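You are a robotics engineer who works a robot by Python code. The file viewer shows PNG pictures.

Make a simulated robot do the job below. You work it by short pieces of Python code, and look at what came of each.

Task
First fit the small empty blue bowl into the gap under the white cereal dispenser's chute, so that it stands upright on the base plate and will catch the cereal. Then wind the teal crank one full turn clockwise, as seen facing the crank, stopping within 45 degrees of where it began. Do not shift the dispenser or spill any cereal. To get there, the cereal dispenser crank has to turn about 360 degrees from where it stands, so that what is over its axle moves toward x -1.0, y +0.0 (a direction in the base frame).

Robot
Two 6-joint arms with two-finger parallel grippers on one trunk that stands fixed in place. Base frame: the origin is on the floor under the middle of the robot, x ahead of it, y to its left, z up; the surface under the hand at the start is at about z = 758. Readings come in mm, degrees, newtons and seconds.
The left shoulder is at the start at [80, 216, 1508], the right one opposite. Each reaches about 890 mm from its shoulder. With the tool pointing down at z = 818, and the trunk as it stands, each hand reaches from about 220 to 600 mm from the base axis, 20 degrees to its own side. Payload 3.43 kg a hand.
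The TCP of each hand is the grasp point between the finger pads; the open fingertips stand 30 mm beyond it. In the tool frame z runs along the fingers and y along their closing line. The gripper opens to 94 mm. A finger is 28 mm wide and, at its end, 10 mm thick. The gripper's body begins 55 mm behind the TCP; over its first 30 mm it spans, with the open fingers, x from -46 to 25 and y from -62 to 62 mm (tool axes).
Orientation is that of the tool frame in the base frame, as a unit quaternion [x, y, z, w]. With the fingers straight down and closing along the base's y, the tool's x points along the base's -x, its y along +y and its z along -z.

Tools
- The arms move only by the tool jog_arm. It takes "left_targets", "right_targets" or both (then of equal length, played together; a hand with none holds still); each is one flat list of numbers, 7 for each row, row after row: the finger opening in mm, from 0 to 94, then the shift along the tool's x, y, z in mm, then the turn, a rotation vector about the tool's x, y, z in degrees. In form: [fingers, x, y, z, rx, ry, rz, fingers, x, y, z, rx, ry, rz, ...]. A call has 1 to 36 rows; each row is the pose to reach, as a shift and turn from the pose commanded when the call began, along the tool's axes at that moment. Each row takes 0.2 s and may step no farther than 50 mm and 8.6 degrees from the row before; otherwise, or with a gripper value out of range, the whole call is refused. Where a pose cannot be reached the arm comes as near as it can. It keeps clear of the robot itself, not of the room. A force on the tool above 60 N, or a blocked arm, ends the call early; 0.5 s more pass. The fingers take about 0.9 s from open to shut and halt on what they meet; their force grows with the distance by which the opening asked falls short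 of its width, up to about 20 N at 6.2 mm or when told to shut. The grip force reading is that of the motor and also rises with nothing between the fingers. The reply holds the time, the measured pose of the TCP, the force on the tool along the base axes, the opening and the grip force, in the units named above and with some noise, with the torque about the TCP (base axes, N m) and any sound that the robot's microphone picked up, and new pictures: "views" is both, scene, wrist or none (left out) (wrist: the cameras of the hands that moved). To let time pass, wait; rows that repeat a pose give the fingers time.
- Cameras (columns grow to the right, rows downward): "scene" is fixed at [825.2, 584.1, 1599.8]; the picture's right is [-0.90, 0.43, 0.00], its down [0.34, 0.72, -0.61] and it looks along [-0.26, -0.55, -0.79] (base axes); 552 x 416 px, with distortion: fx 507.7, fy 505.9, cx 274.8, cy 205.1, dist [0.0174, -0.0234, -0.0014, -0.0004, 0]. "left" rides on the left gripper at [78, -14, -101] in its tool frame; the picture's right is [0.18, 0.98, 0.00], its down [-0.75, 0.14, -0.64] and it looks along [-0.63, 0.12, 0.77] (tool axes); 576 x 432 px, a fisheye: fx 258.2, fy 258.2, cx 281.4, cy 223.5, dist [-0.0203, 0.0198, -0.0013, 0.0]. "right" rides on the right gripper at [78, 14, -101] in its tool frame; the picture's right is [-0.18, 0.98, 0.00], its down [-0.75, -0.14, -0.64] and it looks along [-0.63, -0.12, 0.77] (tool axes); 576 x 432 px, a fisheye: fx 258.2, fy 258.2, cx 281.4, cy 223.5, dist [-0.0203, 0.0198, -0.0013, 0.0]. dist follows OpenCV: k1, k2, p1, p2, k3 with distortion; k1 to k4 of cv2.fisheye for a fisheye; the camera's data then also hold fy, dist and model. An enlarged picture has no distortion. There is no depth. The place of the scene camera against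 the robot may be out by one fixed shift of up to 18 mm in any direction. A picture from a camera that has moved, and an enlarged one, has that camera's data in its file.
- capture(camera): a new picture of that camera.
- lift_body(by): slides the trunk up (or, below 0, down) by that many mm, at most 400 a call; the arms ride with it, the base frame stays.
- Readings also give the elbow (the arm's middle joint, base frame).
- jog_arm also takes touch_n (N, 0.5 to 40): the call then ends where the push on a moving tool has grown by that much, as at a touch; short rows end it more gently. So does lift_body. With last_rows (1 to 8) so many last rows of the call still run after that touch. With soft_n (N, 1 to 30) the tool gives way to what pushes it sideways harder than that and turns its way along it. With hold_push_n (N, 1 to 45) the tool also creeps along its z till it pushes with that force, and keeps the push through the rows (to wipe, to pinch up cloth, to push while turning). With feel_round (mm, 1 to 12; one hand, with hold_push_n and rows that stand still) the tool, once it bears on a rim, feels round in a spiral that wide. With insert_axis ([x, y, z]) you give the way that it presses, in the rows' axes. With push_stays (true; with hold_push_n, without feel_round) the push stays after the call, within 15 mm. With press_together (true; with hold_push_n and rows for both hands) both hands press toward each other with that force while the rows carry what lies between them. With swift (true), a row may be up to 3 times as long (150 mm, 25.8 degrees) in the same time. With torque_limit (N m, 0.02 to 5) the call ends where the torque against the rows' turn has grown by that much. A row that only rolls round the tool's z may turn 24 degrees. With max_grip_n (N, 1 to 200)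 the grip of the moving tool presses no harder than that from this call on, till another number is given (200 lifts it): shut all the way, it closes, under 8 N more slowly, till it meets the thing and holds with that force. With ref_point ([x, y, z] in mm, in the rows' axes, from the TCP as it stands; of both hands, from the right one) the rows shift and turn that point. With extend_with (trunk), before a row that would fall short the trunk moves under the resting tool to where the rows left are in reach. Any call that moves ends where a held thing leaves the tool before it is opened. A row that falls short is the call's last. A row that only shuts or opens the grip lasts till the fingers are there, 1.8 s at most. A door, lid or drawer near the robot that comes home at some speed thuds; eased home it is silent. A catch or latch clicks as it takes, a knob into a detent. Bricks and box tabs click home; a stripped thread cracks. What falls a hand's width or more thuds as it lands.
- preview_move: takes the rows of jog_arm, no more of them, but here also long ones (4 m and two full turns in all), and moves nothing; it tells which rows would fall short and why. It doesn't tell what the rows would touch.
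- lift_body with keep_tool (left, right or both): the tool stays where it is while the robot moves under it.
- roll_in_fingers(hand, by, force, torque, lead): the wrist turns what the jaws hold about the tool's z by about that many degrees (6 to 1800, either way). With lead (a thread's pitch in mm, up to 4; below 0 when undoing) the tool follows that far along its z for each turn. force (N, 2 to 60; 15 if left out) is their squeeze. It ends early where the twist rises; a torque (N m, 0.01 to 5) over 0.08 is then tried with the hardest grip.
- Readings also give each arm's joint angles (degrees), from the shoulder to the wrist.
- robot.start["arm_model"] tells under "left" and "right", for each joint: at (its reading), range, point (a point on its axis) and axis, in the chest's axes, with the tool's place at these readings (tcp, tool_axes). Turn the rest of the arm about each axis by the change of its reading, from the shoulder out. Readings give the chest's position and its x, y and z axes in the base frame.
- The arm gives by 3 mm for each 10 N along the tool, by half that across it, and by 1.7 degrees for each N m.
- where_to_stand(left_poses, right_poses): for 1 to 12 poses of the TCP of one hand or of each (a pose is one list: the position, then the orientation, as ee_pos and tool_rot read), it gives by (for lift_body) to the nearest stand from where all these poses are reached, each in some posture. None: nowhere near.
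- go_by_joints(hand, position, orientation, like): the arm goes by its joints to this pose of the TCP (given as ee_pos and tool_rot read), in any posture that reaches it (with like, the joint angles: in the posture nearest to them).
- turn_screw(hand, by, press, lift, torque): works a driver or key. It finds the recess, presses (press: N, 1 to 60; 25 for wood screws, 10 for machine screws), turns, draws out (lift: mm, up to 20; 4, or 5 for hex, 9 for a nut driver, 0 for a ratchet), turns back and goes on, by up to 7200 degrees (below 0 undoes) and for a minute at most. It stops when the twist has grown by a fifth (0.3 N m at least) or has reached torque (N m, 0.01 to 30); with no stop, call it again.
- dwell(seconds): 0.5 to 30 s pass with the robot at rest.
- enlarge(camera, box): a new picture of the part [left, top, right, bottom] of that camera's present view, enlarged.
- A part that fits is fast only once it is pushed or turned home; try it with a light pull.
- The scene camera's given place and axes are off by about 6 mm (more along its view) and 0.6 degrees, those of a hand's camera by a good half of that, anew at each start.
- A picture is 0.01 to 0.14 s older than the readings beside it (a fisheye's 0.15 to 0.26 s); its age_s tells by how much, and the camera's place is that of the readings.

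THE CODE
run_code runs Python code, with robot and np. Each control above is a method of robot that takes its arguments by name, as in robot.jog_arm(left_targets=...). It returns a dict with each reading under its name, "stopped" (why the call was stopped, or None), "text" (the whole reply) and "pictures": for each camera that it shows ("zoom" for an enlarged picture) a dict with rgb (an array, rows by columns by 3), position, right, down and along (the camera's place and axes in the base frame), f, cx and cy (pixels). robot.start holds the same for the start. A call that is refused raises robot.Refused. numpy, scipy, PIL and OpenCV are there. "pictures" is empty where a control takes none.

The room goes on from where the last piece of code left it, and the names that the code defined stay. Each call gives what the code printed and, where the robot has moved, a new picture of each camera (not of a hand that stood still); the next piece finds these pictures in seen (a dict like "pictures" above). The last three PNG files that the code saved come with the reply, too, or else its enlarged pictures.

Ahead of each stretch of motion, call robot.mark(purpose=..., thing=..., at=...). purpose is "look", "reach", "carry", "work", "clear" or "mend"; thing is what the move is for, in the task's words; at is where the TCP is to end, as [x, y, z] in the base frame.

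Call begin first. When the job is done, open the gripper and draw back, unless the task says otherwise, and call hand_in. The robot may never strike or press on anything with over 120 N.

Request:
begin()

```text
The code runs in /workdir/runs/start0.
clock: 0.0
left_ee_pos: [563.1, 326.5, 1087.6]
left_tool_rot: [0.0, 1.0, -0.001, 0.0]
left_contact_force: [0.1, -0.2, -0.2]
left_wrist_torque: [0.01, 0.01, 0.01]
left_gripper_width: 93.9
left_grip_force: 0.0
left_joint angles: [13.0, 25.6, 0.0, 88.3, 0.0, -113.9, -13.0]
left_elbow: [265.4, 258.4, 1197.6]
right_ee_pos: [598.7, -162.8, 1025.4]
right_tool_rot: [0.0, 1.0, -0.001, 0.001]
right_contact_force: [0.5, 0.0, 0.4]
right_wrist_torque: [-0.01, 0.01, 0.01]
right_gripper_width: 93.9
right_grip_force: 0.1
right_joint angles: [-5.8, 27.7, 0.0, 73.7, 0.0, -101.3, 5.8]
right_elbow: [278.4, -194.8, 1201.9]
trunk travel left (down, up): [-840.0, 0.0]
chest position: [0.4, 0.6, 1508.2]
chest axes: [[1.0, 0.0, -0.0003], [0.0, 1.0, 0.0], [0.0003, 0.0, 1.0]]
at 0 s; pictures: scene, right, left
```

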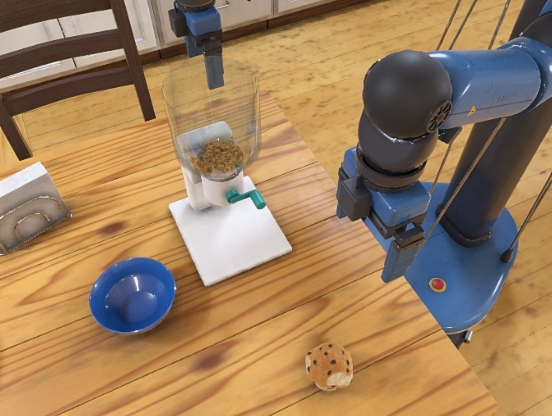

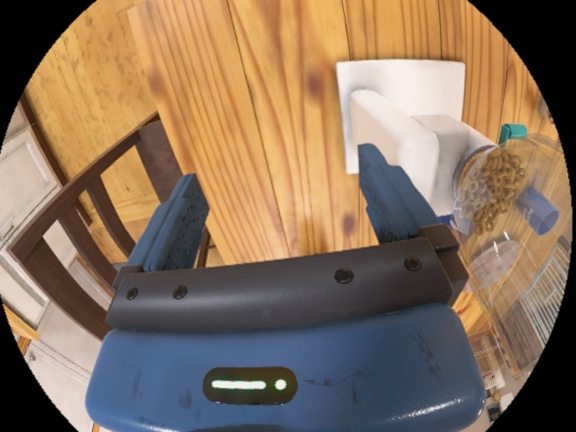

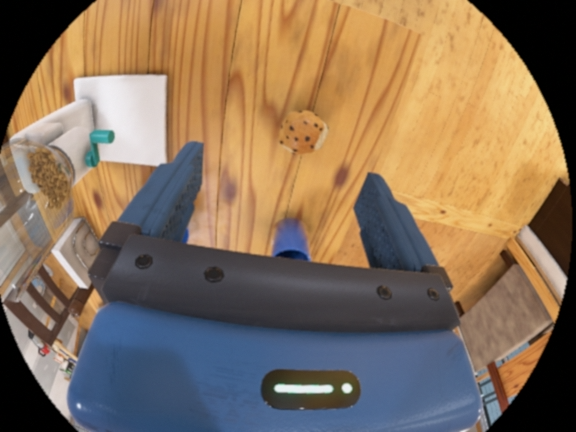

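```python
import json
from PIL import Image
s=robot.start
print(s.keys())
for c,p in s['pictures'].items():
    print(c,{k:(v if k!='rgb' else v.shape) for k,v in p.items()})
print(s['arm_model'])
z1=robot.enlarge(camera='scene',box=[150,130,310,290])
z2=robot.enlarge(camera='scene',box=[70,240,190,350])
z3=robot.enlarge(camera='left',box=[0,50,190,240])
for z in (z1,z2,z3):
    print({k:(v if k!='rgb' else v.shape) for k,v in z['pictures']['zoom'].items()})
```

```text
dict_keys(['stopped', 'text', 'clock', 'left_ee_pos', 'left_tool_rot', 'left_contact_force', 'left_wrist_torque', 'left_gripper_width', 'left_grip_force', 'left_joint angles', 'left_elbow', 'right_ee_pos', 'right_tool_rot', 'right_contact_force', 'right_wrist_torque', 'right_gripper_width', 'right_grip_force', 'right_joint angles', 'right_elbow', 'trunk travel left (down, up)', 'chest position', 'chest axes', 'pictures', 'arm_model'])
scene {'position': array([ 825.2,  584.1, 1599.8]), 'right': array([-0.9017,  0.4324,  0.    ]), 'down': array([ 0.3432,  0.7156, -0.6084]), 'along': array([-0.2631, -0.5486, -0.7936]), 'f': 507.7, 'cx': 274.8, 'cy': 205.1, 'fy': 505.9, 'dist': array([ 0.0174, -0.0234, -0.0014, -0.0004,  0.    ]), 'model': 'radial', 'age_s': 0.128, 'rgb': (416, 552, 3)}
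right {'position': array([ 519.8, -147.3, 1125.3]), 'right': array([ 0.1845,  0.9828, -0.0017]), 'down': array([ 0.7545, -0.1405,  0.6411]), 'along': array([ 0.6298, -0.1196, -0.7675]), 'f': 258.2, 'cx': 281.4, 'cy': 223.5, 'fy': 258.2, 'dist': array([-0.0203,  0.0198, -0.0013,  0.    ]), 'model': 'fisheye', 'age_s': 0.205, 'rgb': (432, 576, 3)}
left {'position': array([ 485.1,  312.7, 1187.2]), 'right': array([-0.1838,  0.983 ,  0.0016]), 'down': array([0.7539, 0.1399, 0.642 ]), 'along': array([ 0.6308,  0.1192, -0.7667]), 'f': 258.2, 'cx': 281.4, 'cy': 223.5, 'fy': 258.2, 'dist': array([-0.0203,  0.0198, -0.0013,  0.    ]), 'model': 'fisheye', 'age_s': 0.183, 'rgb': (432, 576, 3)}
{'left': {'at': [12.97, 25.6, 0.0, 88.29, 0.0, -113.89, -12.97], 'range': [[-107.0, 107.0], [-66.0, 124.0], [0.0, 0.0], [2.0, 147.0], [-164.0, 164.0], [-115.0, 115.0], [-172.0, 172.0]], 'point': [[79.5, 215.6, 102.1], [79.6, 215.6, 0.2], [125.4, 226.1, -97.8], [264.8, 258.2, -310.6], [369.9, 282.4, -303.2], [562.3, 326.7, -215.7], [562.3, 326.8, -285.7]], 'axis': [[-0.0003, 0.0, 1.0], [0.2244, -0.9745, 0.0], [0.0, 0.0, 0.0], [0.2244, -0.9745, 0.0], [-0.8909, -0.2052, -0.4053], [0.2245, -0.9745, 0.0], [-0.0003, -0.0001, 1.0]], 'slides': [False, False, False, False, False, False, False], 'tcp': [562.4, 326.8, -420.7], 'tool_axes': [[-1.0, 0.0, -0.0003], [0.0, 1.0, 0.0001], [0.0003, 0.0001, -1.0]]}, 'right': {'at': [-5.82, 27.67, 0.0, 73.68, -0.01, -101.35, 5.81], 'range': [[-107.0, 107.0], [-66.0, 124.0], [0.0, 0.0], [2.0, 147.0], [-164.0, 164.0], [-115.0, 115.0], [-172.0, 172.0]], 'point': [[79.5, -215.7, 102.1], [79.6, -215.7, 0.2], [129.8, -210.6, -96.1], [279.7, -195.3, -303.5], [386.1, -184.5, -319.8], [596.7, -163.0, -277.3], [596.7, -163.0, -347.3]], 'axis': [[0.0003, 0.0, -1.0], [0.1014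, -0.9948, 0.0], [0.0, 0.0, 0.0], [0.1014, -0.9948, 0.0], [0.9754, 0.0994, 0.197], [0.1013, -0.9949, 0.0001], [0.0003, -0.0001, -1.0]], 'slides': [False, False, False, False, False, False, False], 'tcp': [596.7, -163.0, -482.3], 'tool_axes': [[-1.0, -0.0002, -0.0003], [-0.0002, 1.0, -0.0001], [0.0003, -0.0001, -1.0]]}}
{'position': array([ 825.2,  584.1, 1599.8]), 'right': array([-0.9017,  0.4324,  0.    ]), 'down': array([ 0.3432,  0.7156, -0.6084]), 'along': array([-0.2631, -0.5486, -0.7936]), 'f': 1319.1, 'cx': 392.1, 'cy': 195.6, 'age_s': 0.128, 'rgb': (417, 552, 3)}
{'position': array([ 825.2,  584.1, 1599.8]), 'right': array([-0.9017,  0.4324,  0.    ]), 'down': array([ 0.3432,  0.7156, -0.6084]), 'along': array([-0.2631, -0.5486, -0.7936]), 'f': 1919.9, 'cx': 822.2, 'cy': -132.5, 'age_s': 0.128, 'rgb': (417, 552, 3)}
{'position': array([ 485.1,  312.7, 1187.2]), 'right': array([-0.1838,  0.983 ,  0.0016]), 'down': array([0.7539, 0.1399, 0.642 ]), 'along': array([ 0.6308,  0.1192, -0.7667]), 'f': 255.2, 'cx': 547.2, 'cy': 547.2, 'age_s': 0.183, 'rgb': (576, 576, 3)}
at 0 s; pictures: 002_zoom.png, 003_zoom.png, 004_zoom.png
```

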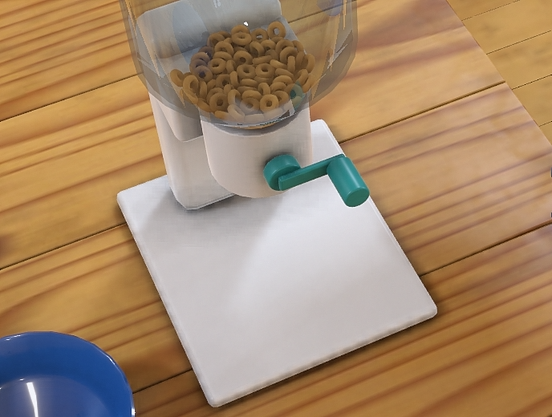

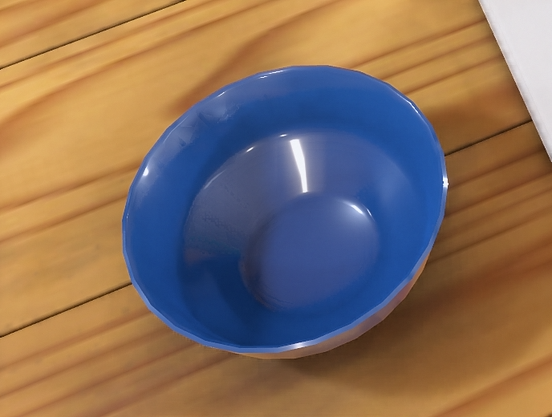

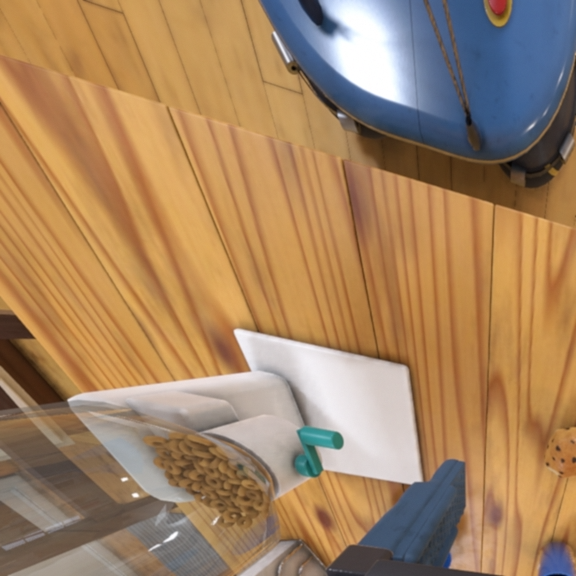

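```python
import cv2
from scipy.spatial.transform import Rotation as Rot
from scipy.optimize import least_squares
np.set_printoptions(precision=2,suppress=True)
def Rc(p): return np.stack([p['right'],p['down'],p['along']],1)
def ray(p,u,v):
    K=np.array([[p['f'],0,p['cx']],[0,p.get('fy',p['f']),p['cy']],[0,0,1.]])
    pt=np.array([[[u,v]]],float)
    m=p.get('model')
    if m=='fisheye': n=cv2.fisheye.undistortPoints(pt,K,np.array(p['dist'],float))[0,0]
    elif m=='radial': n=cv2.undistortPoints(pt,K,np.array(p['dist'],float))[0,0]
    else: n=np.array([(u-p['cx'])/p['f'],(v-p['cy'])/p.get('fy',p['f'])])
    d=Rc(p)@np.array([n[0],n[1],1]); return np.array(p['position'],float),d/np.linalg.norm(d)
def proj(p,X):
    X=np.atleast_2d(np.array(X,float)); c=(X-p['position'])@Rc(p)
    K=np.array([[p['f'],0,p['cx']],[0,p.get('fy',p['f']),p['cy']],[0,0,1.]])
    m=p.get('model')
    if m=='fisheye':
        r=np.hypot(c[:,0],c[:,1]); th=np.arctan2(r,c[:,2]); k=p['dist']
        td=th*(1+k[0]*th**2+k[1]*th**4+k[2]*th**6+k[3]*th**8)
        return np.stack([K[0,0]*td*c[:,0]/r+K[0,2],K[1,1]*td*c[:,1]/r+K[1,2]],1)
    d=np.array(p['dist'],float) if m=='radial' else np.zeros(5)
    return cv2.projectPoints(c,np.zeros(3),np.zeros(3),K,d)[0][:,0]
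def onz(p,u,v,z):
    o,d=ray(p,u,v); return o+d*(z-o[2])/d[2]
def tri(*obs):
    A=np.zeros((3,3));b=np.zeros(3);rs=[]
    for p,u,v in obs:
        o,d=ray(p,u,v);M=np.eye(3)-np.outer(d,d);A+=M;b+=M@o;rs.append((o,M))
    X=np.linalg.solve(A,b); return X,[round(float(np.linalg.norm(M@(X-o))),1) for o,M in rs]
def zoom(c,box): return robot.enlarge(camera=c,box=box)['pictures']['zoom']
S1=z1['pictures']['zoom'];S2=z2['pictures']['zoom'];L1=z3['pictures']['zoom']
P0=s['pictures']
R1=zoom('right',[325,40,545,240])
L2=zoom('left',[50,90,130,180])
S3=zoom('scene',[190,160,280,228])
```

```text
at 0 s; pictures: 005_zoom.png, 006_zoom.png, 007_zoom.png
```

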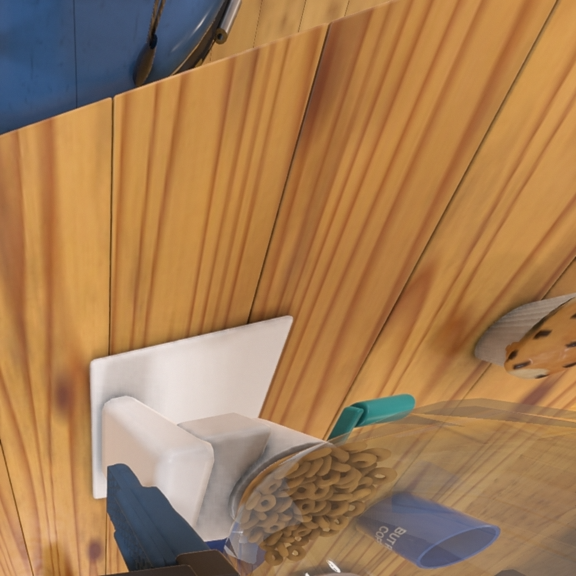

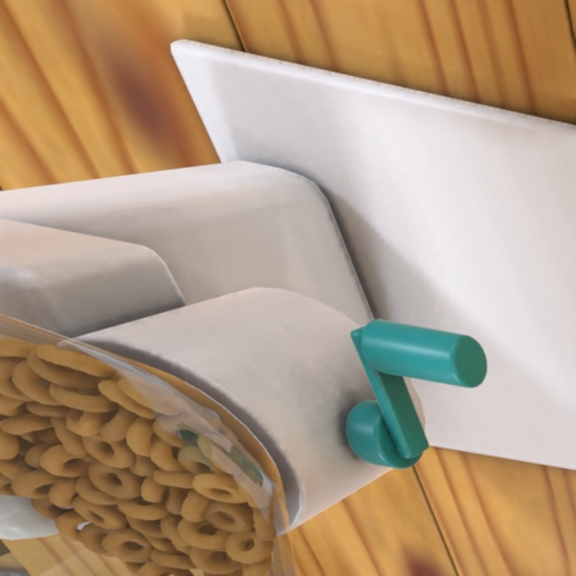

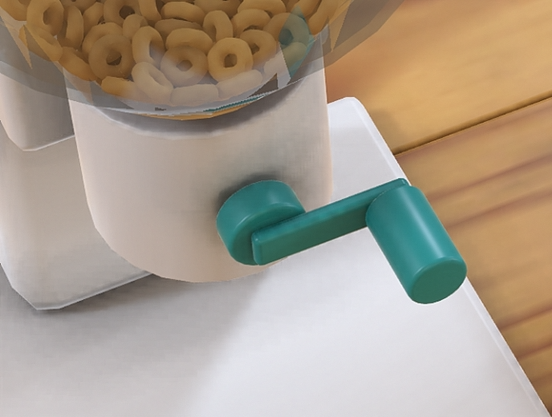

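```python
print('back near',tri((S1,321,120),(L1,235,329),(R1,91,361)),tri((L1,235,329),(R1,91,361)))
print('front near',tri((S1,437,308),(L1,408,365),(R1,292,316)),tri((L1,408,365),(R1,292,316)))
print('front far',tri((S1,213,402),(L1,421,483)))
print('back far',tri((S1,118,193),(R1,94,498)))
for q in [(321,120),(437,308),(213,402),(118,193)]: print(onz(S1,*q,766))
print('knob end',tri((S3,438,281),(L2,470,361)),tri((S3,438,281),(L2,470,361),(R1,412,403)))
print('knob base',tri((S3,394,207),(L2,372,346)))
print('hub',tri((S3,268,232),(L2,399,436)))
for z in (758,800,810,820,830):
    pts=np.array([onz(S2,*q,z) for q in [(123,225),(145,160),(205,102),(300,66),(380,81),(430,125),(447,185),(430,255),(380,313),(305,348),(240,352),(170,326),(133,280)]])
    r=least_squares(lambda a:np.hypot(pts[:,0]-a[0],pts[:,1]-a[1])-a[2],[700,100,60]);print(z,r.x,np.abs(r.fun).max())
print(onz(S2,318,250,762))
print('muffin',tri((P0['scene'],329,365),(P0['left'],303,131)))
```

```text
back near (array([558.96, -83.16, 761.14]), [11.8, 7.1, 5.4]) (array([554.76, -78.58, 758.69]), [1.0, 1.0])
front near (array([557.35, 125.62, 762.82]), [11.0, 9.0, 2.7]) (array([554.4 , 131.63, 757.76]), [1.7, 1.7])
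front far (array([740.87, 114.79, 745.22]), [6.2, 6.2])
back far (array([738.95, -83.15, 765.54]), [7.9, 7.9])
[567.86 -89.46 766.  ]
[564.29 117.71 766.  ]
[743.61 119.41 766.  ]
[744.8  -89.19 766.  ]
knob end (array([615.69,  98.71, 899.72]), [5.8, 5.8]) (array([611.75, 111.67, 916.61]), [11.1, 6.3, 6.4])
knob base (array([615.89,  66.58, 899.66]), [4.0, 4.0])
hub (array([652.46,  61.  , 899.62]), [5.4, 5.4])
758 [870.23  75.27  77.65] 1.2214394834983864
800 [867.98 100.66  73.78] 1.1604980874262907
810 [867.45 106.7   72.86] 1.1459882270031585
820 [866.91 112.75  71.93] 1.1314783682030338
830 [866.38 118.79  71.01] 1.1169685039254489
[863.74 108.25 762.  ]
muffin (array([617.13, 365.74, 798.94]), [7.4, 7.4])
at 0 s; pictures: none, as the robot has not moved
```

```python
def ortho(p,z=758,x0=330,x1=1000,y0=-400,y1=520,res=1.0):
    xs=np.arange(x0,x1,res);ys=np.arange(y0,y1,res)
    X,Y=np.meshgrid(xs,ys,indexing='ij')
    uv=proj(p,np.stack([X.ravel(),Y.ravel(),np.full(X.size,z)],1)).reshape(X.shape+(2,)).astype(np.float32)
    return cv2.remap(np.ascontiguousarray(p['rgb']),uv[...,0],uv[...,1],cv2.INTER_CUBIC)
O={c:ortho(P0[c]) for c in P0}
for c in O: Image.fromarray(O[c]).save(f'o_{c}.png')
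```

```text
at 0 s; pictures: o_scene.png, o_right.png, o_left.png
```

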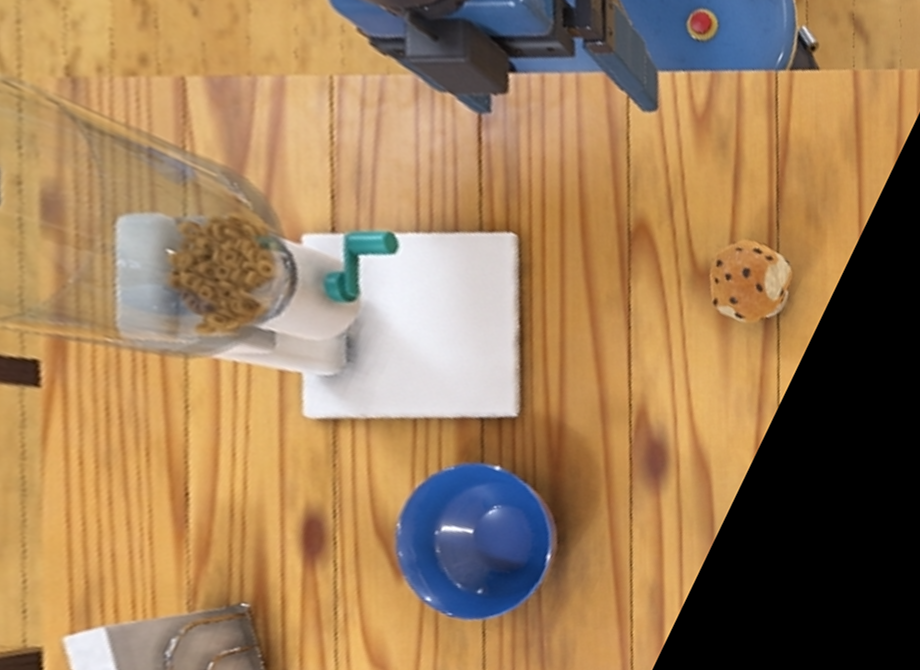

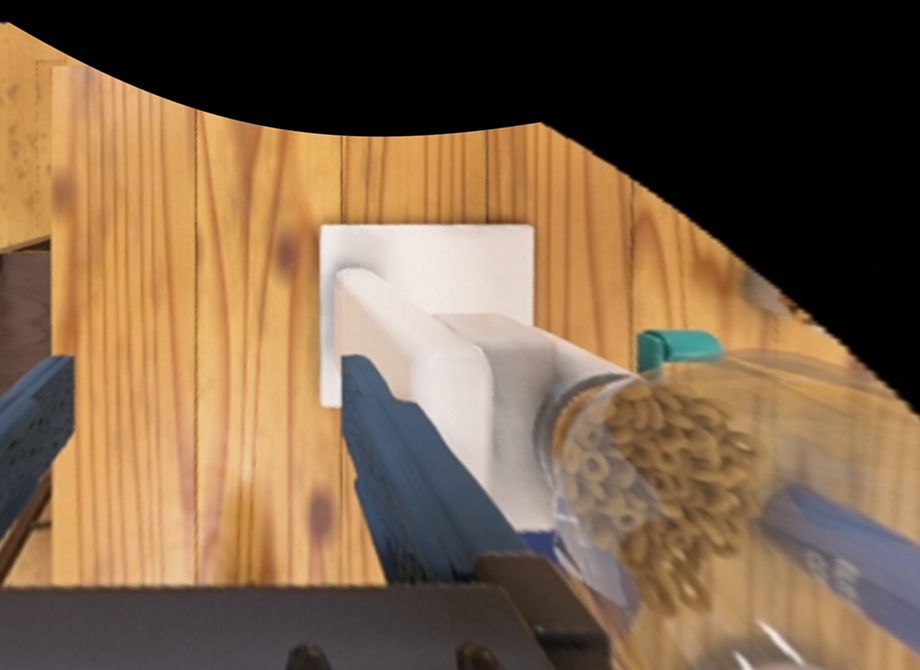

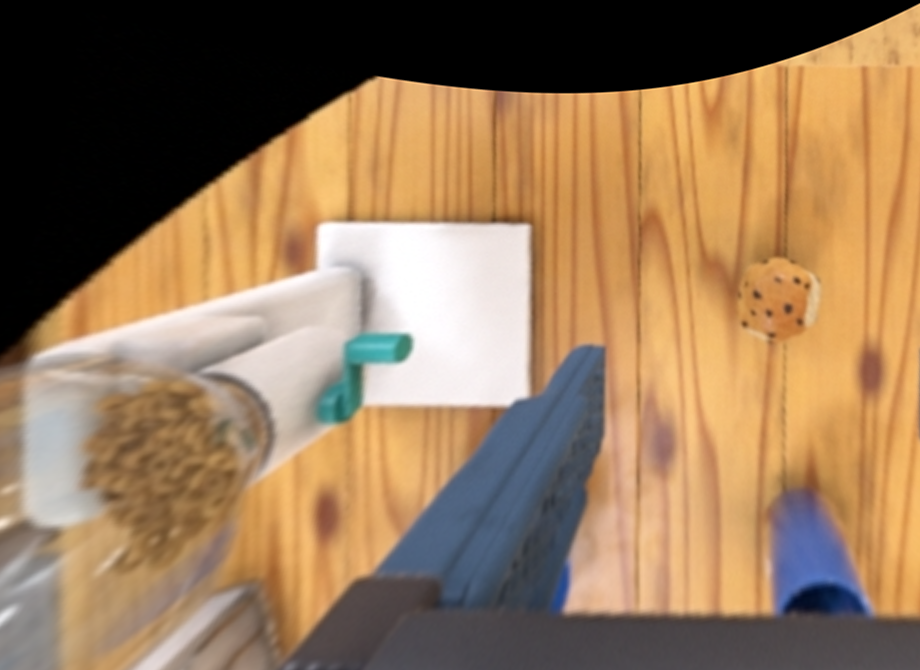

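```python
S4=zoom('scene',[330,170,450,290]);S5=zoom('scene',[150,0,280,170]);S6=zoom('scene',[285,330,375,400])
```

```text
at 0 s; pictures: 008_zoom.png, 009_zoom.png, 010_zoom.png
```

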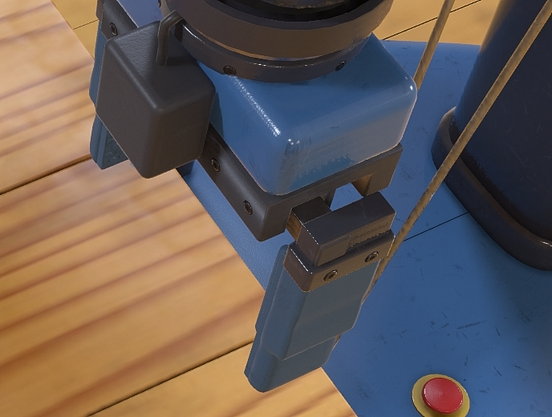

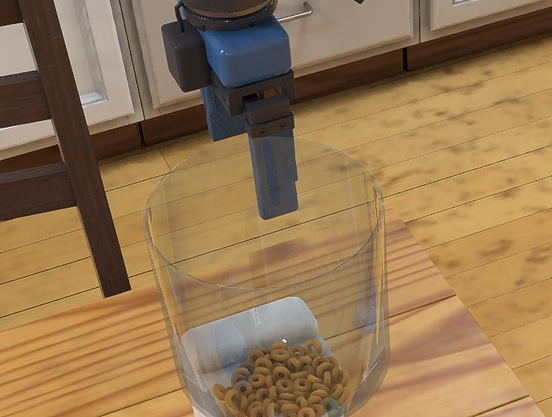

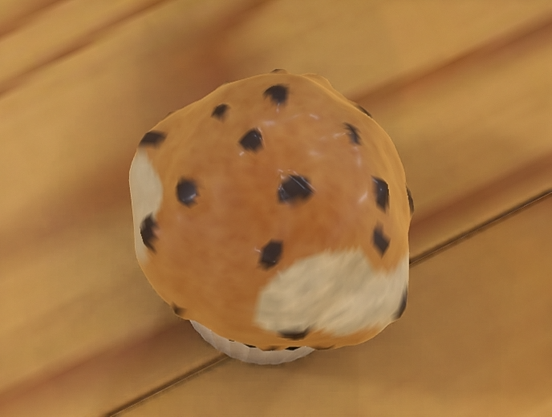

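```python
def oq(c,col,row): return (P0[c],)+tuple(proj(P0[c],[330+row,-400+col,758])[0])
def adj(p,d):
    q=dict(p);R=Rot.from_rotvec(np.radians(d[3:])).as_matrix()
    q['position']=p['position']+d[:3]
    for k in('right','down','along'): q[k]=R@p[k]
    return q
sc,le,ri='scene','left','right'
pts=[ # (kind, obs)
 ('T',[(sc,)+oq(sc,313,535),(le,)+oq(le,326,513),(ri,)+oq(ri,320,515)]),
 ('T',[(sc,)+oq(sc,655,458),(le,)+oq(le,661,440)]),
 ('T',[(le,)+oq(le,294,249),(ri,)+oq(ri,286,251)]),
 ('T',[(sc,)+oq(sc,777,70),(le,)+oq(le,787,66)]),
 ('T',[(sc,)+oq(sc,331,74),(le,L1,168,105),(ri,R1,327,25)]),
 ('P',[(sc,S1,322,119),(le,L1,234,328),(ri,R1,90,360)]),
 ('P',[(sc,S1,438,309),(le,L1,409,364),(ri,R1,293,315)]),
 ('P',[(sc,S1,213,403),(le,L1,422,484)]),
 ('P',[(sc,S1,116,193),(ri,R1,93,499)]),
 ('F',[(sc,S3,438,281),(le,L2,470,361),(ri,R1,412,403)]),
 ('F',[(sc,S3,403,178),(le,L2,351,333)]),
]
for k,ob in pts: print(k,[onz(o[1],o[2],o[3],751) for o in ob])
print(proj(S4,[[563.1+10,326.5+57,1057.6],[563.1-10,326.5+57,1057.6]]),proj(S5,[[598.7+10,-162.8+57,995.4],[598.7-10,-162.8+57,995.4]]))
```

```text
T [array([865.32, -92.62, 751.  ]), array([848.86, -80.37, 751.  ]), array([851.16, -78.74, 751.  ])]
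T [array([787.68, 252.24, 751.  ]), array([774.65, 260.15, 751.  ])]
T [array([ 580.51, -112.87,  751.  ]), array([ 582.15, -113.39,  751.  ])]
T [array([396.41, 375.25, 751.  ]), array([394.51, 388.22, 751.  ])]
T [array([400.43, -74.49, 751.  ]), array([391.8 , -54.49, 751.  ]), array([394.35,  90.38, 751.  ])]
P [array([ 562.02, -102.24,  751.  ]), array([554.1 , -86.25, 751.  ]), array([555.35, -78.19, 751.  ])]
P [array([559.32, 110.45, 751.  ]), array([552.26, 130.34, 751.  ]), array([556.13, 137.71, 751.  ])]
P [array([742.43, 111.82, 751.  ]), array([736.64, 125.46, 751.  ])]
P [array([ 744.82, -102.  ,  751.  ]), array([741.34, -78.4 , 751.  ])]
F [array([569.82, -13.07, 751.  ]), array([681.09,  -1.07, 751.  ]), array([676.67, 327.11, 751.  ])]
F [array([561.83, -59.99, 751.  ]), array([676.95, -61.35, 751.  ])]
[[284.73 411.19]
 [333.06 388.97]] [[281.99 230.54]
 [307.23 222.8 ]]
at 0 s; pictures: none, as the robot has not moved
```

```python
pts[4]=('T',[(sc,)+oq(sc,331,74),(le,L1,168,105),(ri,R1,112,97)])
pts.append(('T',[(le,L1,344,159),(ri,R1,327,25)]))
pts.append(('T',[(sc,)+oq(sc,331,74),(le,L1,168,105)]))
pts=pts[:-1]
known=[([563.1,326.5+56,1057.6],S4,292,380),([598.7,-162.8+56,995.4],S5,280.5,214)]
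ci={sc:0,le:1,ri:2}
def res(x):
    D=x[:18].reshape(3,6);zt,zp=x[18:20];X=x[20:].reshape(-1,3);r=[]
    for (k,ob),Xi in zip(pts,X):
        for c,p,u,v in ob:
            o,d=ray(adj(p,D[ci[c]]),u,v); e=(Xi-o)-d*((Xi-o)@d); r+=list(e/(1.5 if k=='T' else 0.8))
        if k=='T': r.append((Xi[2]-zt)*5)
        if k=='P': r.append((Xi[2]-zp)*5)
    for Xi,p,u,v in known:
        o,d=ray(adj(p,D[0]),u,v);e=(Xi-o)-d*((Xi-o)@d);r+=list(e/1.5)
    r+=list(D[0]/[12,12,12,.5,.5,.5])+list(D[1]/[2.5,2.5,2.5,.3,.3,.3])+list(D[2]/[2.5,2.5,2.5,.3,.3,.3])+[(zt-758)/8]
    return np.array(r)
x0=np.r_[np.zeros(18),751,758,np.concatenate([tri(*[o[1:] for o in ob])[0] for k,ob in pts])]
sol=least_squares(res,x0);D=sol.x[:18].reshape(3,6);print(D,sol.x[18:20],sol.cost);print(sol.x[20:].reshape(-1,3))
A=lambda p,c:adj(p,D[ci[c]])
print('hub',tri((A(S3,sc),268,232),(A(L2,le),399,436)))
print('arm end top',tri((A(S3,sc),254,234),(A(L2,le),404,457)),tri((A(S3,sc),256,263),(A(L2,le),427,445)))
rimpx=[(123,225),(145,160),(205,102),(300,66),(380,81),(430,125),(447,185),(430,255),(380,313),(305,348),(240,352),(170,326),(133,280)]
def circ(p,px,z):
    q=np.array([onz(p,*a,z) for a in px]);r=least_squares(lambda a:np.hypot(q[:,0]-a[0],q[:,1]-a[1])-a[2],[*q.mean(0)[:2],60]);return r.x,round(np.abs(r.fun).max(),1)
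for z in (800,810,820): print(z,circ(A(S2,sc),rimpx,z))
print('bottom',onz(A(S2,sc),318,250,756))
for z in (840,850,860,870,880): print('housing bottom',z,circ(A(S3,sc),[(92,220),(115,252),(155,275),(205,282),(255,275)],z))
for z in (1060,1080,1100,1120): print('hopper top',z,circ(A(S5,sc),[(146,215),(170,168),(230,142),(320,143),(368,175),(385,215),(350,268),(270,290),(190,274)],z))
```

```text
[[-7.02  2.41 -6.4   0.17 -0.29 -0.46]
 [ 4.37 -2.63  0.49 -0.04 -0.11  0.23]
 [ 4.31 -1.6  -0.47 -0.    0.08 -0.16]] [750.83 759.85] 22.24399566621323
[[ 856.08  -81.88  750.83]
 [ 781.85  259.11  750.82]
 [ 586.77 -115.61  750.84]
 [ 398.    385.4   750.83]
 [ 397.88  -58.41  750.83]
 [ 559.15  -81.3   759.83]
 [ 558.49  129.08  759.84]
 [ 737.79  126.81  759.86]
 [ 738.87  -82.38  759.87]
 [ 613.21  114.97  915.81]
 [ 609.06   80.23  919.37]
 [ 398.68   89.52  750.82]]
hub (array([649.16,  77.27, 913.91]), [0.1, 0.1])
arm end top (array([654.41,  80.84, 919.89]), [0.0, 0.0]) (array([654.9 ,  81.12, 907.43]), [0.0, 0.0])
800 (array([860.74, 109.6 ,  73.03]), np.float64(1.2))
810 (array([860.21, 115.61,  72.11]), np.float64(1.2))
820 (array([859.67, 121.62,  71.19]), np.float64(1.1))
bottom [857.05 113.66 756.  ]
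housing bottom 840 (array([638.46,  -3.89,  39.42]), np.float64(0.3))
housing bottom 850 (array([640.84,   3.95,  38.9 ]), np.float64(0.3))
housing bottom 860 (array([643.23,  11.78,  38.37]), np.float64(0.2))
housing bottom 870 (array([645.62,  19.62,  37.85]), np.float64(0.2))
housing bottom 880 (array([648.  ,  27.46,  37.33]), np.float64(0.2))
hopper top 1060 (array([627.75, -40.49,  77.47]), np.float64(3.1))
hopper top 1080 (array([634.89, -16.98,  74.57]), np.float64(2.9))
hopper top 1100 (array([642.03,   6.53,  71.66]), np.float64(2.8))
hopper top 1120 (array([649.17,  30.04,  68.76]), np.float64(2.7))
at 0 s; pictures: none, as the robot has not moved
```

```python
AM=s['arm_model']
def fk(h,q,cz=1508.2,allp=False):
    m=AM[h];R=np.eye(3);t=np.zeros(3);ps=[]
    for i in range(7):
        a=np.array(m['axis'][i],float);p=np.array(m['point'][i],float);ps.append(R@p+t+[0.4,0.6,cz])
        if np.linalg.norm(a)<.5: continue
        Ri=Rot.from_rotvec(a/np.linalg.norm(a)*np.radians(q[i]-m['at'][i])).as_matrix()
        t=t+R@(p-Ri@p);R=R@Ri
    P=R@np.array(m['tcp'])+t+[0.4,0.6,cz];T=R@np.array(m['tool_axes']).T
    return (P,T,ps) if allp else (P,T)
idx=[0,1,3,4,5,6]
def ik(h,P,T,cz,q0):
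    rg=np.array(AM[h]['range'])[idx]
    def f(x):
        q=np.zeros(7);q[idx]=x;p,t=fk(h,q,cz)
        return np.r_[p-P,np.degrees(Rot.from_matrix(t@T.T).as_rotvec())*3]
    r=least_squares(f,np.clip(np.array(q0,float)[idx],rg[:,0]+.01,rg[:,1]-.01),bounds=(rg[:,0],rg[:,1]))
    q=np.zeros(7);q[idx]=r.x;return q,round(float(np.linalg.norm(r.fun)),1)
def Tgrasp(az,tilt):
    a,t=np.radians([az,tilt]);r=np.array([np.cos(a),np.sin(a),0])
    z=-r*np.sin(t)+np.array([0,0,-np.cos(t)]);x=np.array([np.sin(a),-np.cos(a),0]);return np.stack([x,np.cross(z,x),z],1)
def rad(az): return np.array([np.cos(np.radians(az)),np.sin(np.radians(az)),0])
qL=s['left_joint angles'];qR=s['right_joint angles']
cz=1508.2-350
for az,c in ((145,[860,115,811]),(150,[860,115,811]),(170,[700,190,840]),(180,[648,28,820])):
    q,e=ik('left',np.array(c)+73*rad(az),Tgrasp(az,27),cz,[0,50,0,40,0,-60,-100]);print(az,q,e,fk('left',q,cz,True)[2][3],fk('left',q,cz,True)[2][5])
def Tcr(phi): # tool along -y ; phi = turn about -y
    T0=np.stack([[1,0,0],[0,0,1],[0,-1,0]],1).astype(float)
    return Rot.from_rotvec([0,-np.radians(phi),0]).as_matrix()@T0
print(np.linalg.det(Tcr(0)))
q=[10,45,0,55,90,-100,160]
for ph in range(0,361,45):
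    P=np.array([648.5,114,914])+Rot.from_rotvec([0,-np.radians(ph),0]).apply([-35.5,0,0])
    q,e=ik('left',P,Tcr(15+ph*330/360),cz,q);print(ph,P,q,e,fk('left',q,cz,True)[2][3])
Tdown=np.diag([-1.,1,-1])
for tilt in (0,15,25,35):
    T=Rot.from_rotvec([0,-np.radians(tilt),0]).as_matrix()@Tdown
    print(tilt,ik('right',np.array([590,-180,835]),T,cz,qR))
print('muffin top',tri((A(S6,sc),294,188),(A(P0[le],le),307,139)))
for z in (760,):print('column',onz(A(S1,sc),186,209,z),onz(A(L2,le),318,183,z),onz(A(L2,le),372,318,z),onz(A(S3,sc),150,275,z))
```

```text
145 [  -0.53   57.07    0.     39.76   15.47  -74.61 -125.65] 0.0 [404.33 213.16 992.53] [724.   210.2  993.69]
150 [  -1.63   54.67    0.     44.56   12.88  -75.46 -118.98] 0.0 [396.98 207.11 979.1 ] [716.21 197.99 993.68]
170 [   0.34   25.46    0.    104.46    4.81 -103.27  -98.12] 0.0 [269.28 217.26 847.14] [ 536.47  218.8  1022.67]
180 [ -25.09   22.09    0.    105.84  -11.38 -102.92  -69.93] 0.0 [234.54 143.82 836.55] [ 481.91   27.97 1002.65]
1.0
0 [613. 114. 914.] [  10.75   34.47    0.     65.94   94.03 -102.07  172.  ] 16.4 [311.56 260.09 880.62]
45 [623.4 114.  888.9] [  10.72   34.02    0.     64.43   91.6  -100.6   132.37] 0.0 [309.45 259.59 878.79]
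90 [648.5 114.  878.5] [  10.26   39.44    0.     52.97   90.44 -100.25   84.97] 0.0 [334.74 262.25 902.08]
135 [673.6 114.  888.9] [  9.83  45.79   0.    43.04  89.81 -99.83  40.09] 0.0 [361.45 264.93 932.3 ]
180 [684. 114. 914.] [  9.67  48.05   0.    43.25  90.23 -99.67   1.34] 0.0 [370.14 265.57 943.71]
225 [673.6 114.  939.1] [  9.83  45.1    0.    53.37  91.47 -99.72 -32.64] 0.0 [358.72 264.46 928.84]
270 [648.5 114.  949.5] [ 10.26  39.96   0.    64.75  92.64 -99.92 -67.53] 0.0 [337.04 262.66 904.47]
315 [623.4 114.  939.1] [  10.72   35.02    0.     71.73   93.13 -100.26 -106.7 ] 0.0 [314.2  260.49 882.9 ]
360 [613. 114. 914.] [  10.92   32.48    0.     71.6    92.69 -100.59 -150.66] 0.0 [301.79 258.95 872.58]
0 (array([  -3.93,   28.81,    0.  ,   97.33,   -0.  , -115.  ,    3.94]), 41.4)
15 (array([  -4.4 ,   25.95,    0.  ,  105.19,   -1.28, -115.  ,    3.69]), 4.3)
25 (array([  -4.74,   21.17,    0.  ,  111.25,   -2.1 , -107.51,    3.67]), 0.0)
35 (array([ -5.11,  15.48,   0.  , 116.28,  -2.95, -96.87,   3.84]), 0.0)
muffin top (array([618.4 , 373.91, 829.18]), [0.8, 0.8])
column [693.95 -42.74 760.  ] [607.05 -42.71 760.  ] [669.57 -42.31 760.  ] [653.89 -38.58 760.  ]
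at 0 s; pictures: none, as the robot has not moved
```

```python
from scipy.spatial.transform import Slerp, RotationSpline
from scipy.interpolate import CubicSpline, PchipInterpolator
st=dict(s)
def upd(r):
    st.update({k:v for k,v in r.items() if k!='pictures'});return r
def pose(h): return np.array(st[h+'_ee_pos'],float),Rot.from_quat(st[h+'_tool_rot']).as_matrix()
def torows(h,seq,base=None):
    P,T=base or pose(h);out=[]
    for w,p,t in seq: out+=[float(w),*(T.T@(p-P)),*np.degrees(Rot.from_matrix(T.T@t).as_rotvec())]
    return [float(v) for v in out]
def path(h,wps,n,w0=None,base=None):
    P,T=base or pose(h);w0=min(94,st[h+'_gripper_width']) if w0 is None else w0
    W=[w0]+[a[0] for a in wps];Ps=np.array([P]+[a[1] for a in wps],float);Ts=Rot.from_matrix([T]+[a[2] for a in wps])
    d=np.maximum(np.linalg.norm(np.diff(Ps,axis=0),axis=1),np.degrees((Ts[:-1].inv()*Ts[1:]).magnitude())*4)
    u=np.r_[0,np.cumsum(d+1e-6)];u/=u[-1]
    v=np.minimum(1,np.minimum(np.arange(1,n+1),np.arange(n,0,-1))/max(1,min(4,n/3)));t=np.clip(np.cumsum(v)/v.sum(),0,1)
    return list(zip(np.interp(t,u,W),PchipInterpolator(u,Ps)(t),Slerp(u,Ts)(t).as_matrix()))
def show(r,h='left'):
    print('stopped',r['stopped'],*[(k,r.get(h+'_'+k)) for k in('ee_pos','contact_force','wrist_torque','gripper_width','grip_force','joint angles')])
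AZ=147;Tg=Tgrasp(AZ,27);G=np.array([860,115,811])+73*rad(AZ);pre=G-96*Tg[:,2];print(G,pre)
Tr=Rot.from_rotvec([0,-np.radians(28),0]).as_matrix()@Tdown
lrows=torows('left',path('left',[(44,pre+[0,0,190],Tg)],19))
rrows=torows('right',path('right',[(94,pose('right')[0],Tr)],19))
print(robot.preview_move(left_targets=lrows,right_targets=rrows)['text'])
print(ik('left',pre,Tg,cz,[0,50,0,40,0,-60,-100]),ik('right',pose('right')[0]-[0,0,190],Tr,cz,qR))
```

```text
[798.78 154.76 811.  ] [762.23 178.5  896.54]
every row is in reach
(array([   1.24,   51.55,    0.  ,   66.56,   14.86,  -95.11, -119.87]), 0.0) (array([  -7.05,   20.88,    0.  ,  110.77,   -3.41, -103.82,    5.43]), 0.0)
at 0 s; pictures: scene
```

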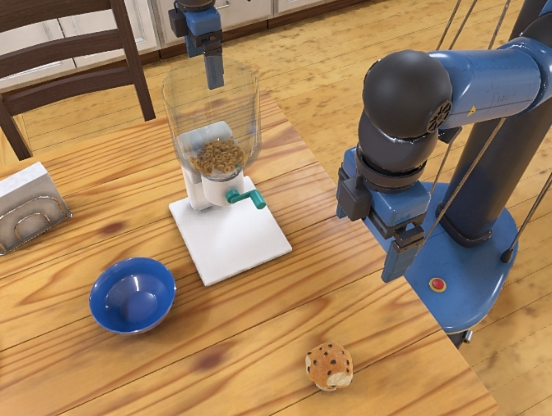

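```python
robot.mark(purpose='reach',thing='small empty blue bowl',at=[float(v) for v in G])
r=upd(robot.jog_arm(left_targets=lrows,right_targets=rrows,views='both'));show(r);show(r,'right');print(r['chest position'])
```

```text
stopped None ('ee_pos', [760.8, 177.8, 1086.7]) ('contact_force', [0.6, 0.4, -0.4]) ('wrist_torque', [0.02, -0.02, 0.01]) ('gripper_width', 43.1) ('grip_force', 0.0) ('joint angles', [1.2, 45.3, 0.0, 49.5, 15.2, -72.6, -126.0])
stopped None ('ee_pos', [598.3, -162.7, 1025.5]) ('contact_force', [0.4, 1.0, -0.5]) ('wrist_torque', [0.03, -0.02, -0.01]) ('gripper_width', 93.9) ('grip_force', 0.1) ('joint angles', [-7.2, 11.4, 0.0, 93.6, -3.5, -77.5, 7.1])
[0.3, 0.4, 1508.2]
at 4 s; pictures: scene, right, left
```

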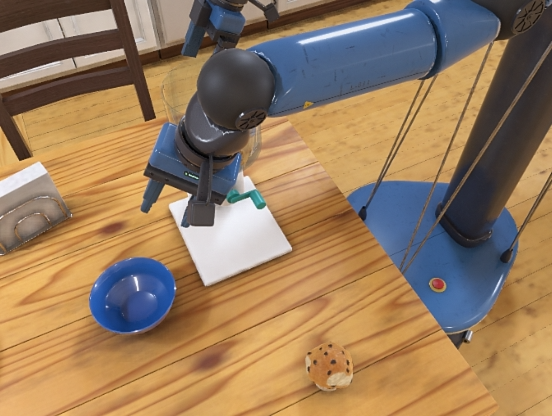

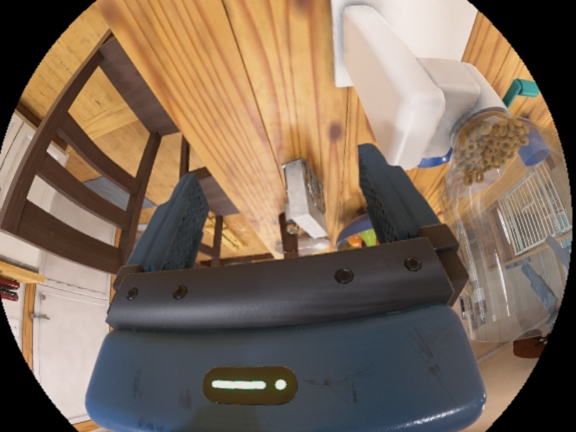

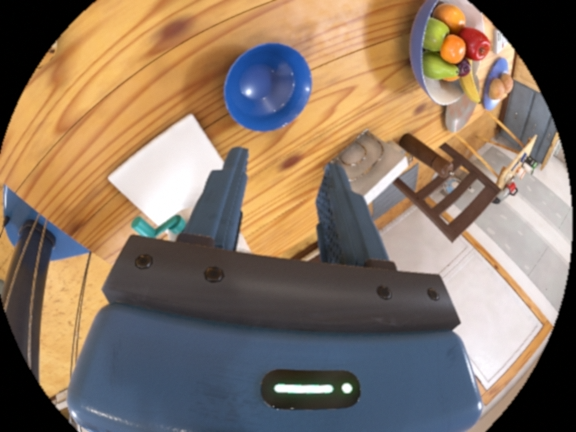

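```python
P1=dict(seen)
L3=zoom('left',[205,30,330,140]);L4=zoom('left',[95,105,245,250])
r=upd(robot.lift_body(by=-160,keep_tool='both'));show(r);show(r,'right');print(r['chest position'])
if r['stopped'] is None and abs(r['chest position'][2]-1348)<6:
    r=upd(robot.lift_body(by=-190));show(r);show(r,'right');print(r['chest position'])
```

```text
stopped None ('ee_pos', [761.3, 177.9, 1086.6]) ('contact_force', [0.8, -0.3, 0.2]) ('wrist_torque', [0.02, -0.01, 0.01]) ('gripper_width', 43.1) ('grip_force', 0.0) ('joint angles', [1.1, 51.4, 0.0, 66.9, 14.5, -95.4, -120.0])
stopped None ('ee_pos', [597.4, -161.9, 1025.3]) ('contact_force', [0.3, 0.0, -0.7]) ('wrist_torque', [0.02, -0.02, -0.04]) ('gripper_width', 93.9) ('grip_force', 0.1) ('joint angles', [-7.2, 20.9, 0.0, 111.1, -3.5, -104.3, 5.4])
[-0.5, -0.9, 1348.7]
stopped None ('ee_pos', [761.6, 178.0, 895.3]) ('contact_force', [-0.4, 0.3, 0.2]) ('wrist_torque', [-0.02, 0.02, 0.05]) ('gripper_width', 43.1) ('grip_force', 0.0) ('joint angles', [1.1, 51.4, 0.0, 67.0, 14.5, -95.4, -119.9])
stopped None ('ee_pos', [597.8, -162.2, 834.8]) ('contact_force', [0.1, 0.1, -0.6]) ('wrist_torque', [0.01, 0.03, 0.01]) ('gripper_width', 93.9) ('grip_force', 0.2) ('joint angles', [-7.2, 20.8, 0.0, 111.1, -3.5, -104.2, 5.5])
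[0.4, -0.5, 1158.8]
at 10 s; pictures: scene, right, left, 015_zoom.png, 016_zoom.png
```

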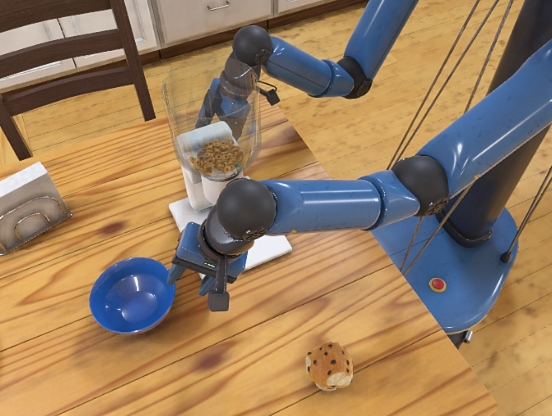

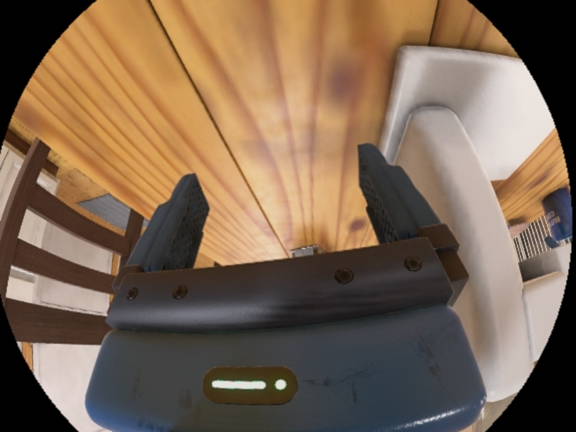

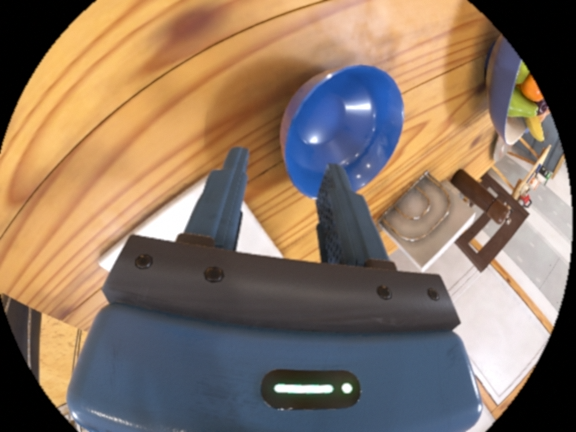

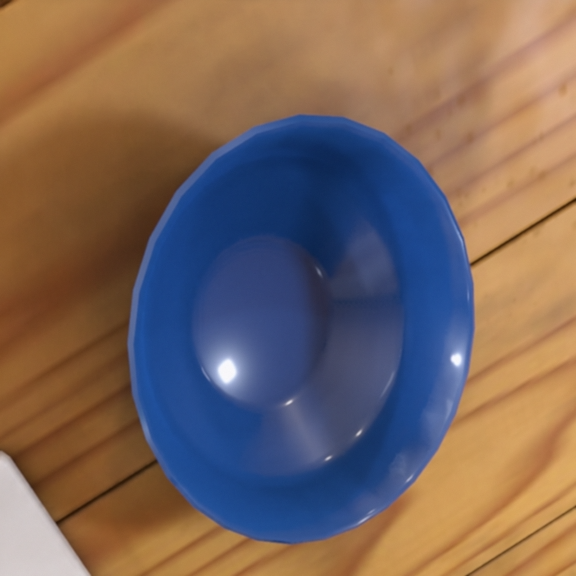

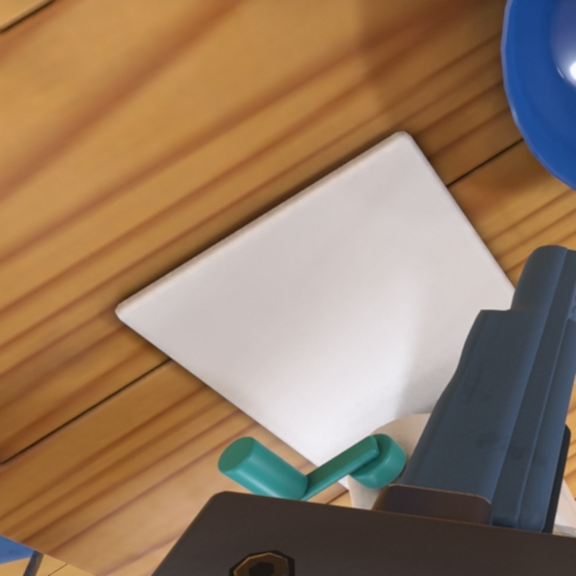

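```python
P2=dict(seen)
L5=zoom('left',[265,50,420,210]);R2=zoom('right',[470,170,576,330]);R3=zoom('right',[380,20,576,260])
for p in (L5,R2,R3):print({k:v for k,v in p.items() if k!='rgb'})
```

```text
{'position': array([754.7, 272.5, 980.3]), 'right': array([ 0.84, -0.33,  0.44]), 'down': array([-0.55, -0.55,  0.63]), 'along': array([ 0.03, -0.77, -0.64]), 'f': 668.0, 'cx': 68.9, 'cy': 611.0, 'age_s': 0.196}
{'position': array([ 481.2, -147.1,  887.8]), 'right': array([0.16, 0.98, 0.08]), 'down': array([ 0.37, -0.14,  0.92]), 'along': array([ 0.92, -0.12, -0.38]), 'f': 134.3, 'cx': 287.8, 'cy': 287.8, 'age_s': 0.184}
{'position': array([ 481.2, -147.1,  887.8]), 'right': array([0.16, 0.98, 0.08]), 'down': array([ 0.37, -0.14,  0.92]), 'along': array([ 0.92, -0.12, -0.38]), 'f': 134.3, 'cx': 287.8, 'cy': 287.8, 'age_s': 0.184}
at 10 s; pictures: 020_zoom.png, 021_zoom.png, 022_zoom.png
```

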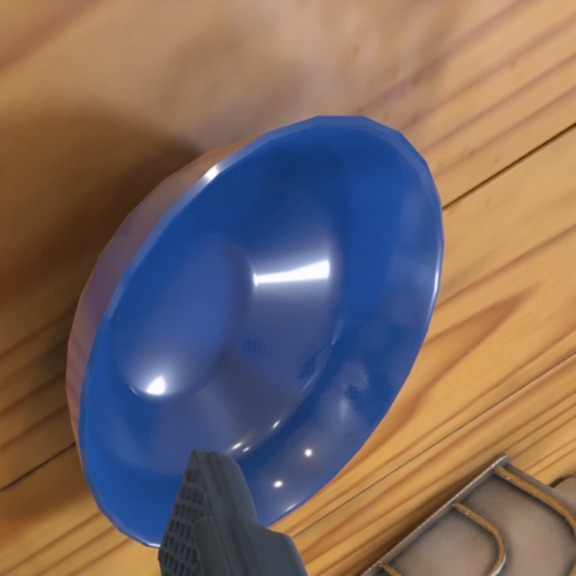

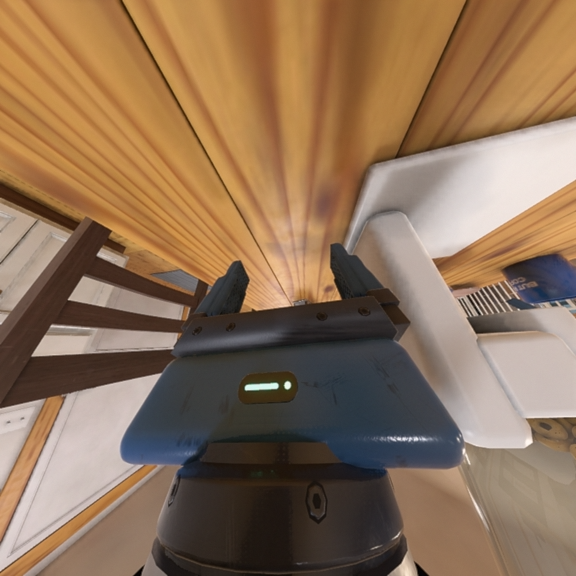

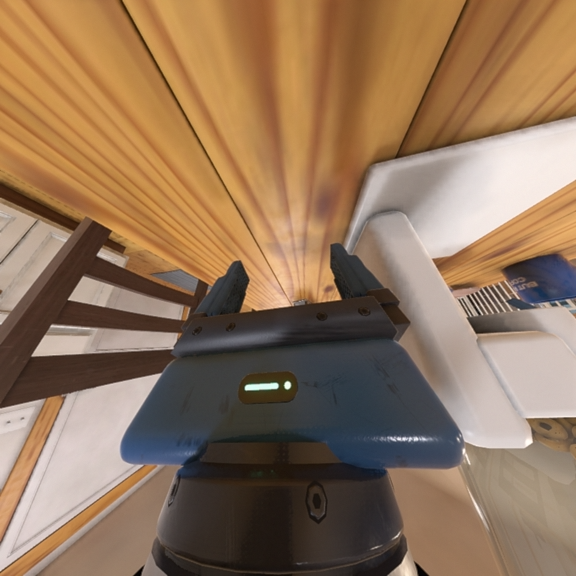

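```python
def virt(p,target,f=900,W=800,H=700):
    a=np.array(target,float)-p['position'];a/=np.linalg.norm(a);rt=np.cross(a,[0,0,1]);rt/=np.linalg.norm(rt);dn=np.cross(a,rt)
    u,v=np.meshgrid(np.arange(W),np.arange(H));X=p['position']+100*(a+((u.ravel()-W/2)/f)[:,None]*rt+((v.ravel()-H/2)/f)[:,None]*dn)
    uv=proj(p,X).reshape(H,W,2).astype(np.float32)
    return dict(position=p['position'],right=rt,down=dn,along=a,f=f,cx=W/2,cy=H/2,rgb=cv2.remap(np.ascontiguousarray(p['rgb']),uv[...,0],uv[...,1],cv2.INTER_CUBIC))
def ring(c,r,ax='z',n=60):
    t=np.linspace(0,2*np.pi,n);return np.array(c,float)+r*(np.stack([np.cos(t),np.sin(t),0*t],1) if ax=='z' else np.stack([np.cos(t),0*t,np.sin(t)],1))
def draw(p,curves,name):
    im=np.ascontiguousarray(p['rgb']).copy()
    for c in curves: cv2.polylines(im,[np.round(proj(p,c)*8).astype(np.int32)],False,(255,0,0),1,cv2.LINE_AA,3)
    Image.fromarray(im).save(name)
plate=np.array([[559,-81.5,760],[559,128,760],[738,128,760],[738,-81.5,760],[559,-81.5,760]])
V=virt(P2['right'],[648,10,850],f=600)
draw(V,[plate,ring([648.5,28,881],37)],'v.png')
rim3=[(128,345),(135,283),(150,236),(178,190),(213,153),(252,128),(300,115),(345,117),(385,133),(420,162),(448,201),(465,243),(475,330),(469,378),(455,421),(432,460),(405,493),(372,518),(335,535),(292,544),(255,540),(222,527),(192,505),(165,473),(145,435),(133,393)]
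rim5=[(320,116),(364,116),(400,132),(425,160),(440,197),(444,238),(441,281),(430,325),(413,368),(390,408),(362,445),(333,477),(300,505),(150,546),(120,531),(98,505),(84,470),(78,428)]
def fitcirc(obs,x0):
    def f(a):
        return np.concatenate([[np.hypot(*(onz(p,*q,a[2])[:2]-a[:2]))-a[3] for q in px] for p,px in obs])
    r=least_squares(f,x0);return r.x,np.abs(r.fun).max()
print(fitcirc([(L3,rim3),(L5,rim5)],[860,115,810,72]),fitcirc([(L3,rim3),(L5,rim5),(A(S2,sc),rimpx)],[860,115,810,72]))
print('plate from L4',onz(L4,405,132,760),onz(L4,115,314,760))
print('knob',tri((L4,236,455),(L2,470,361)),tri((L4,236,455),(A(L2,le),470,361),(A(S3,sc),438,281),(A(R1,ri),412,403)))
```

```text
(array([863.43, 121.67, 817.21,  71.77]), np.float64(2.423639628750138)) (array([861.76, 122.64, 819.46,  71.07]), np.float64(2.7006076669869543))
plate from L4 [744.56 132.93 760.  ] [564.5  132.77 760.  ]
knob (array([612.51, 110.5 , 902.99]), [1.8, 1.8]) (array([614.51, 115.67, 913.86]), [4.5, 2.3, 1.6, 2.5])
at 10 s; pictures: v.png
```

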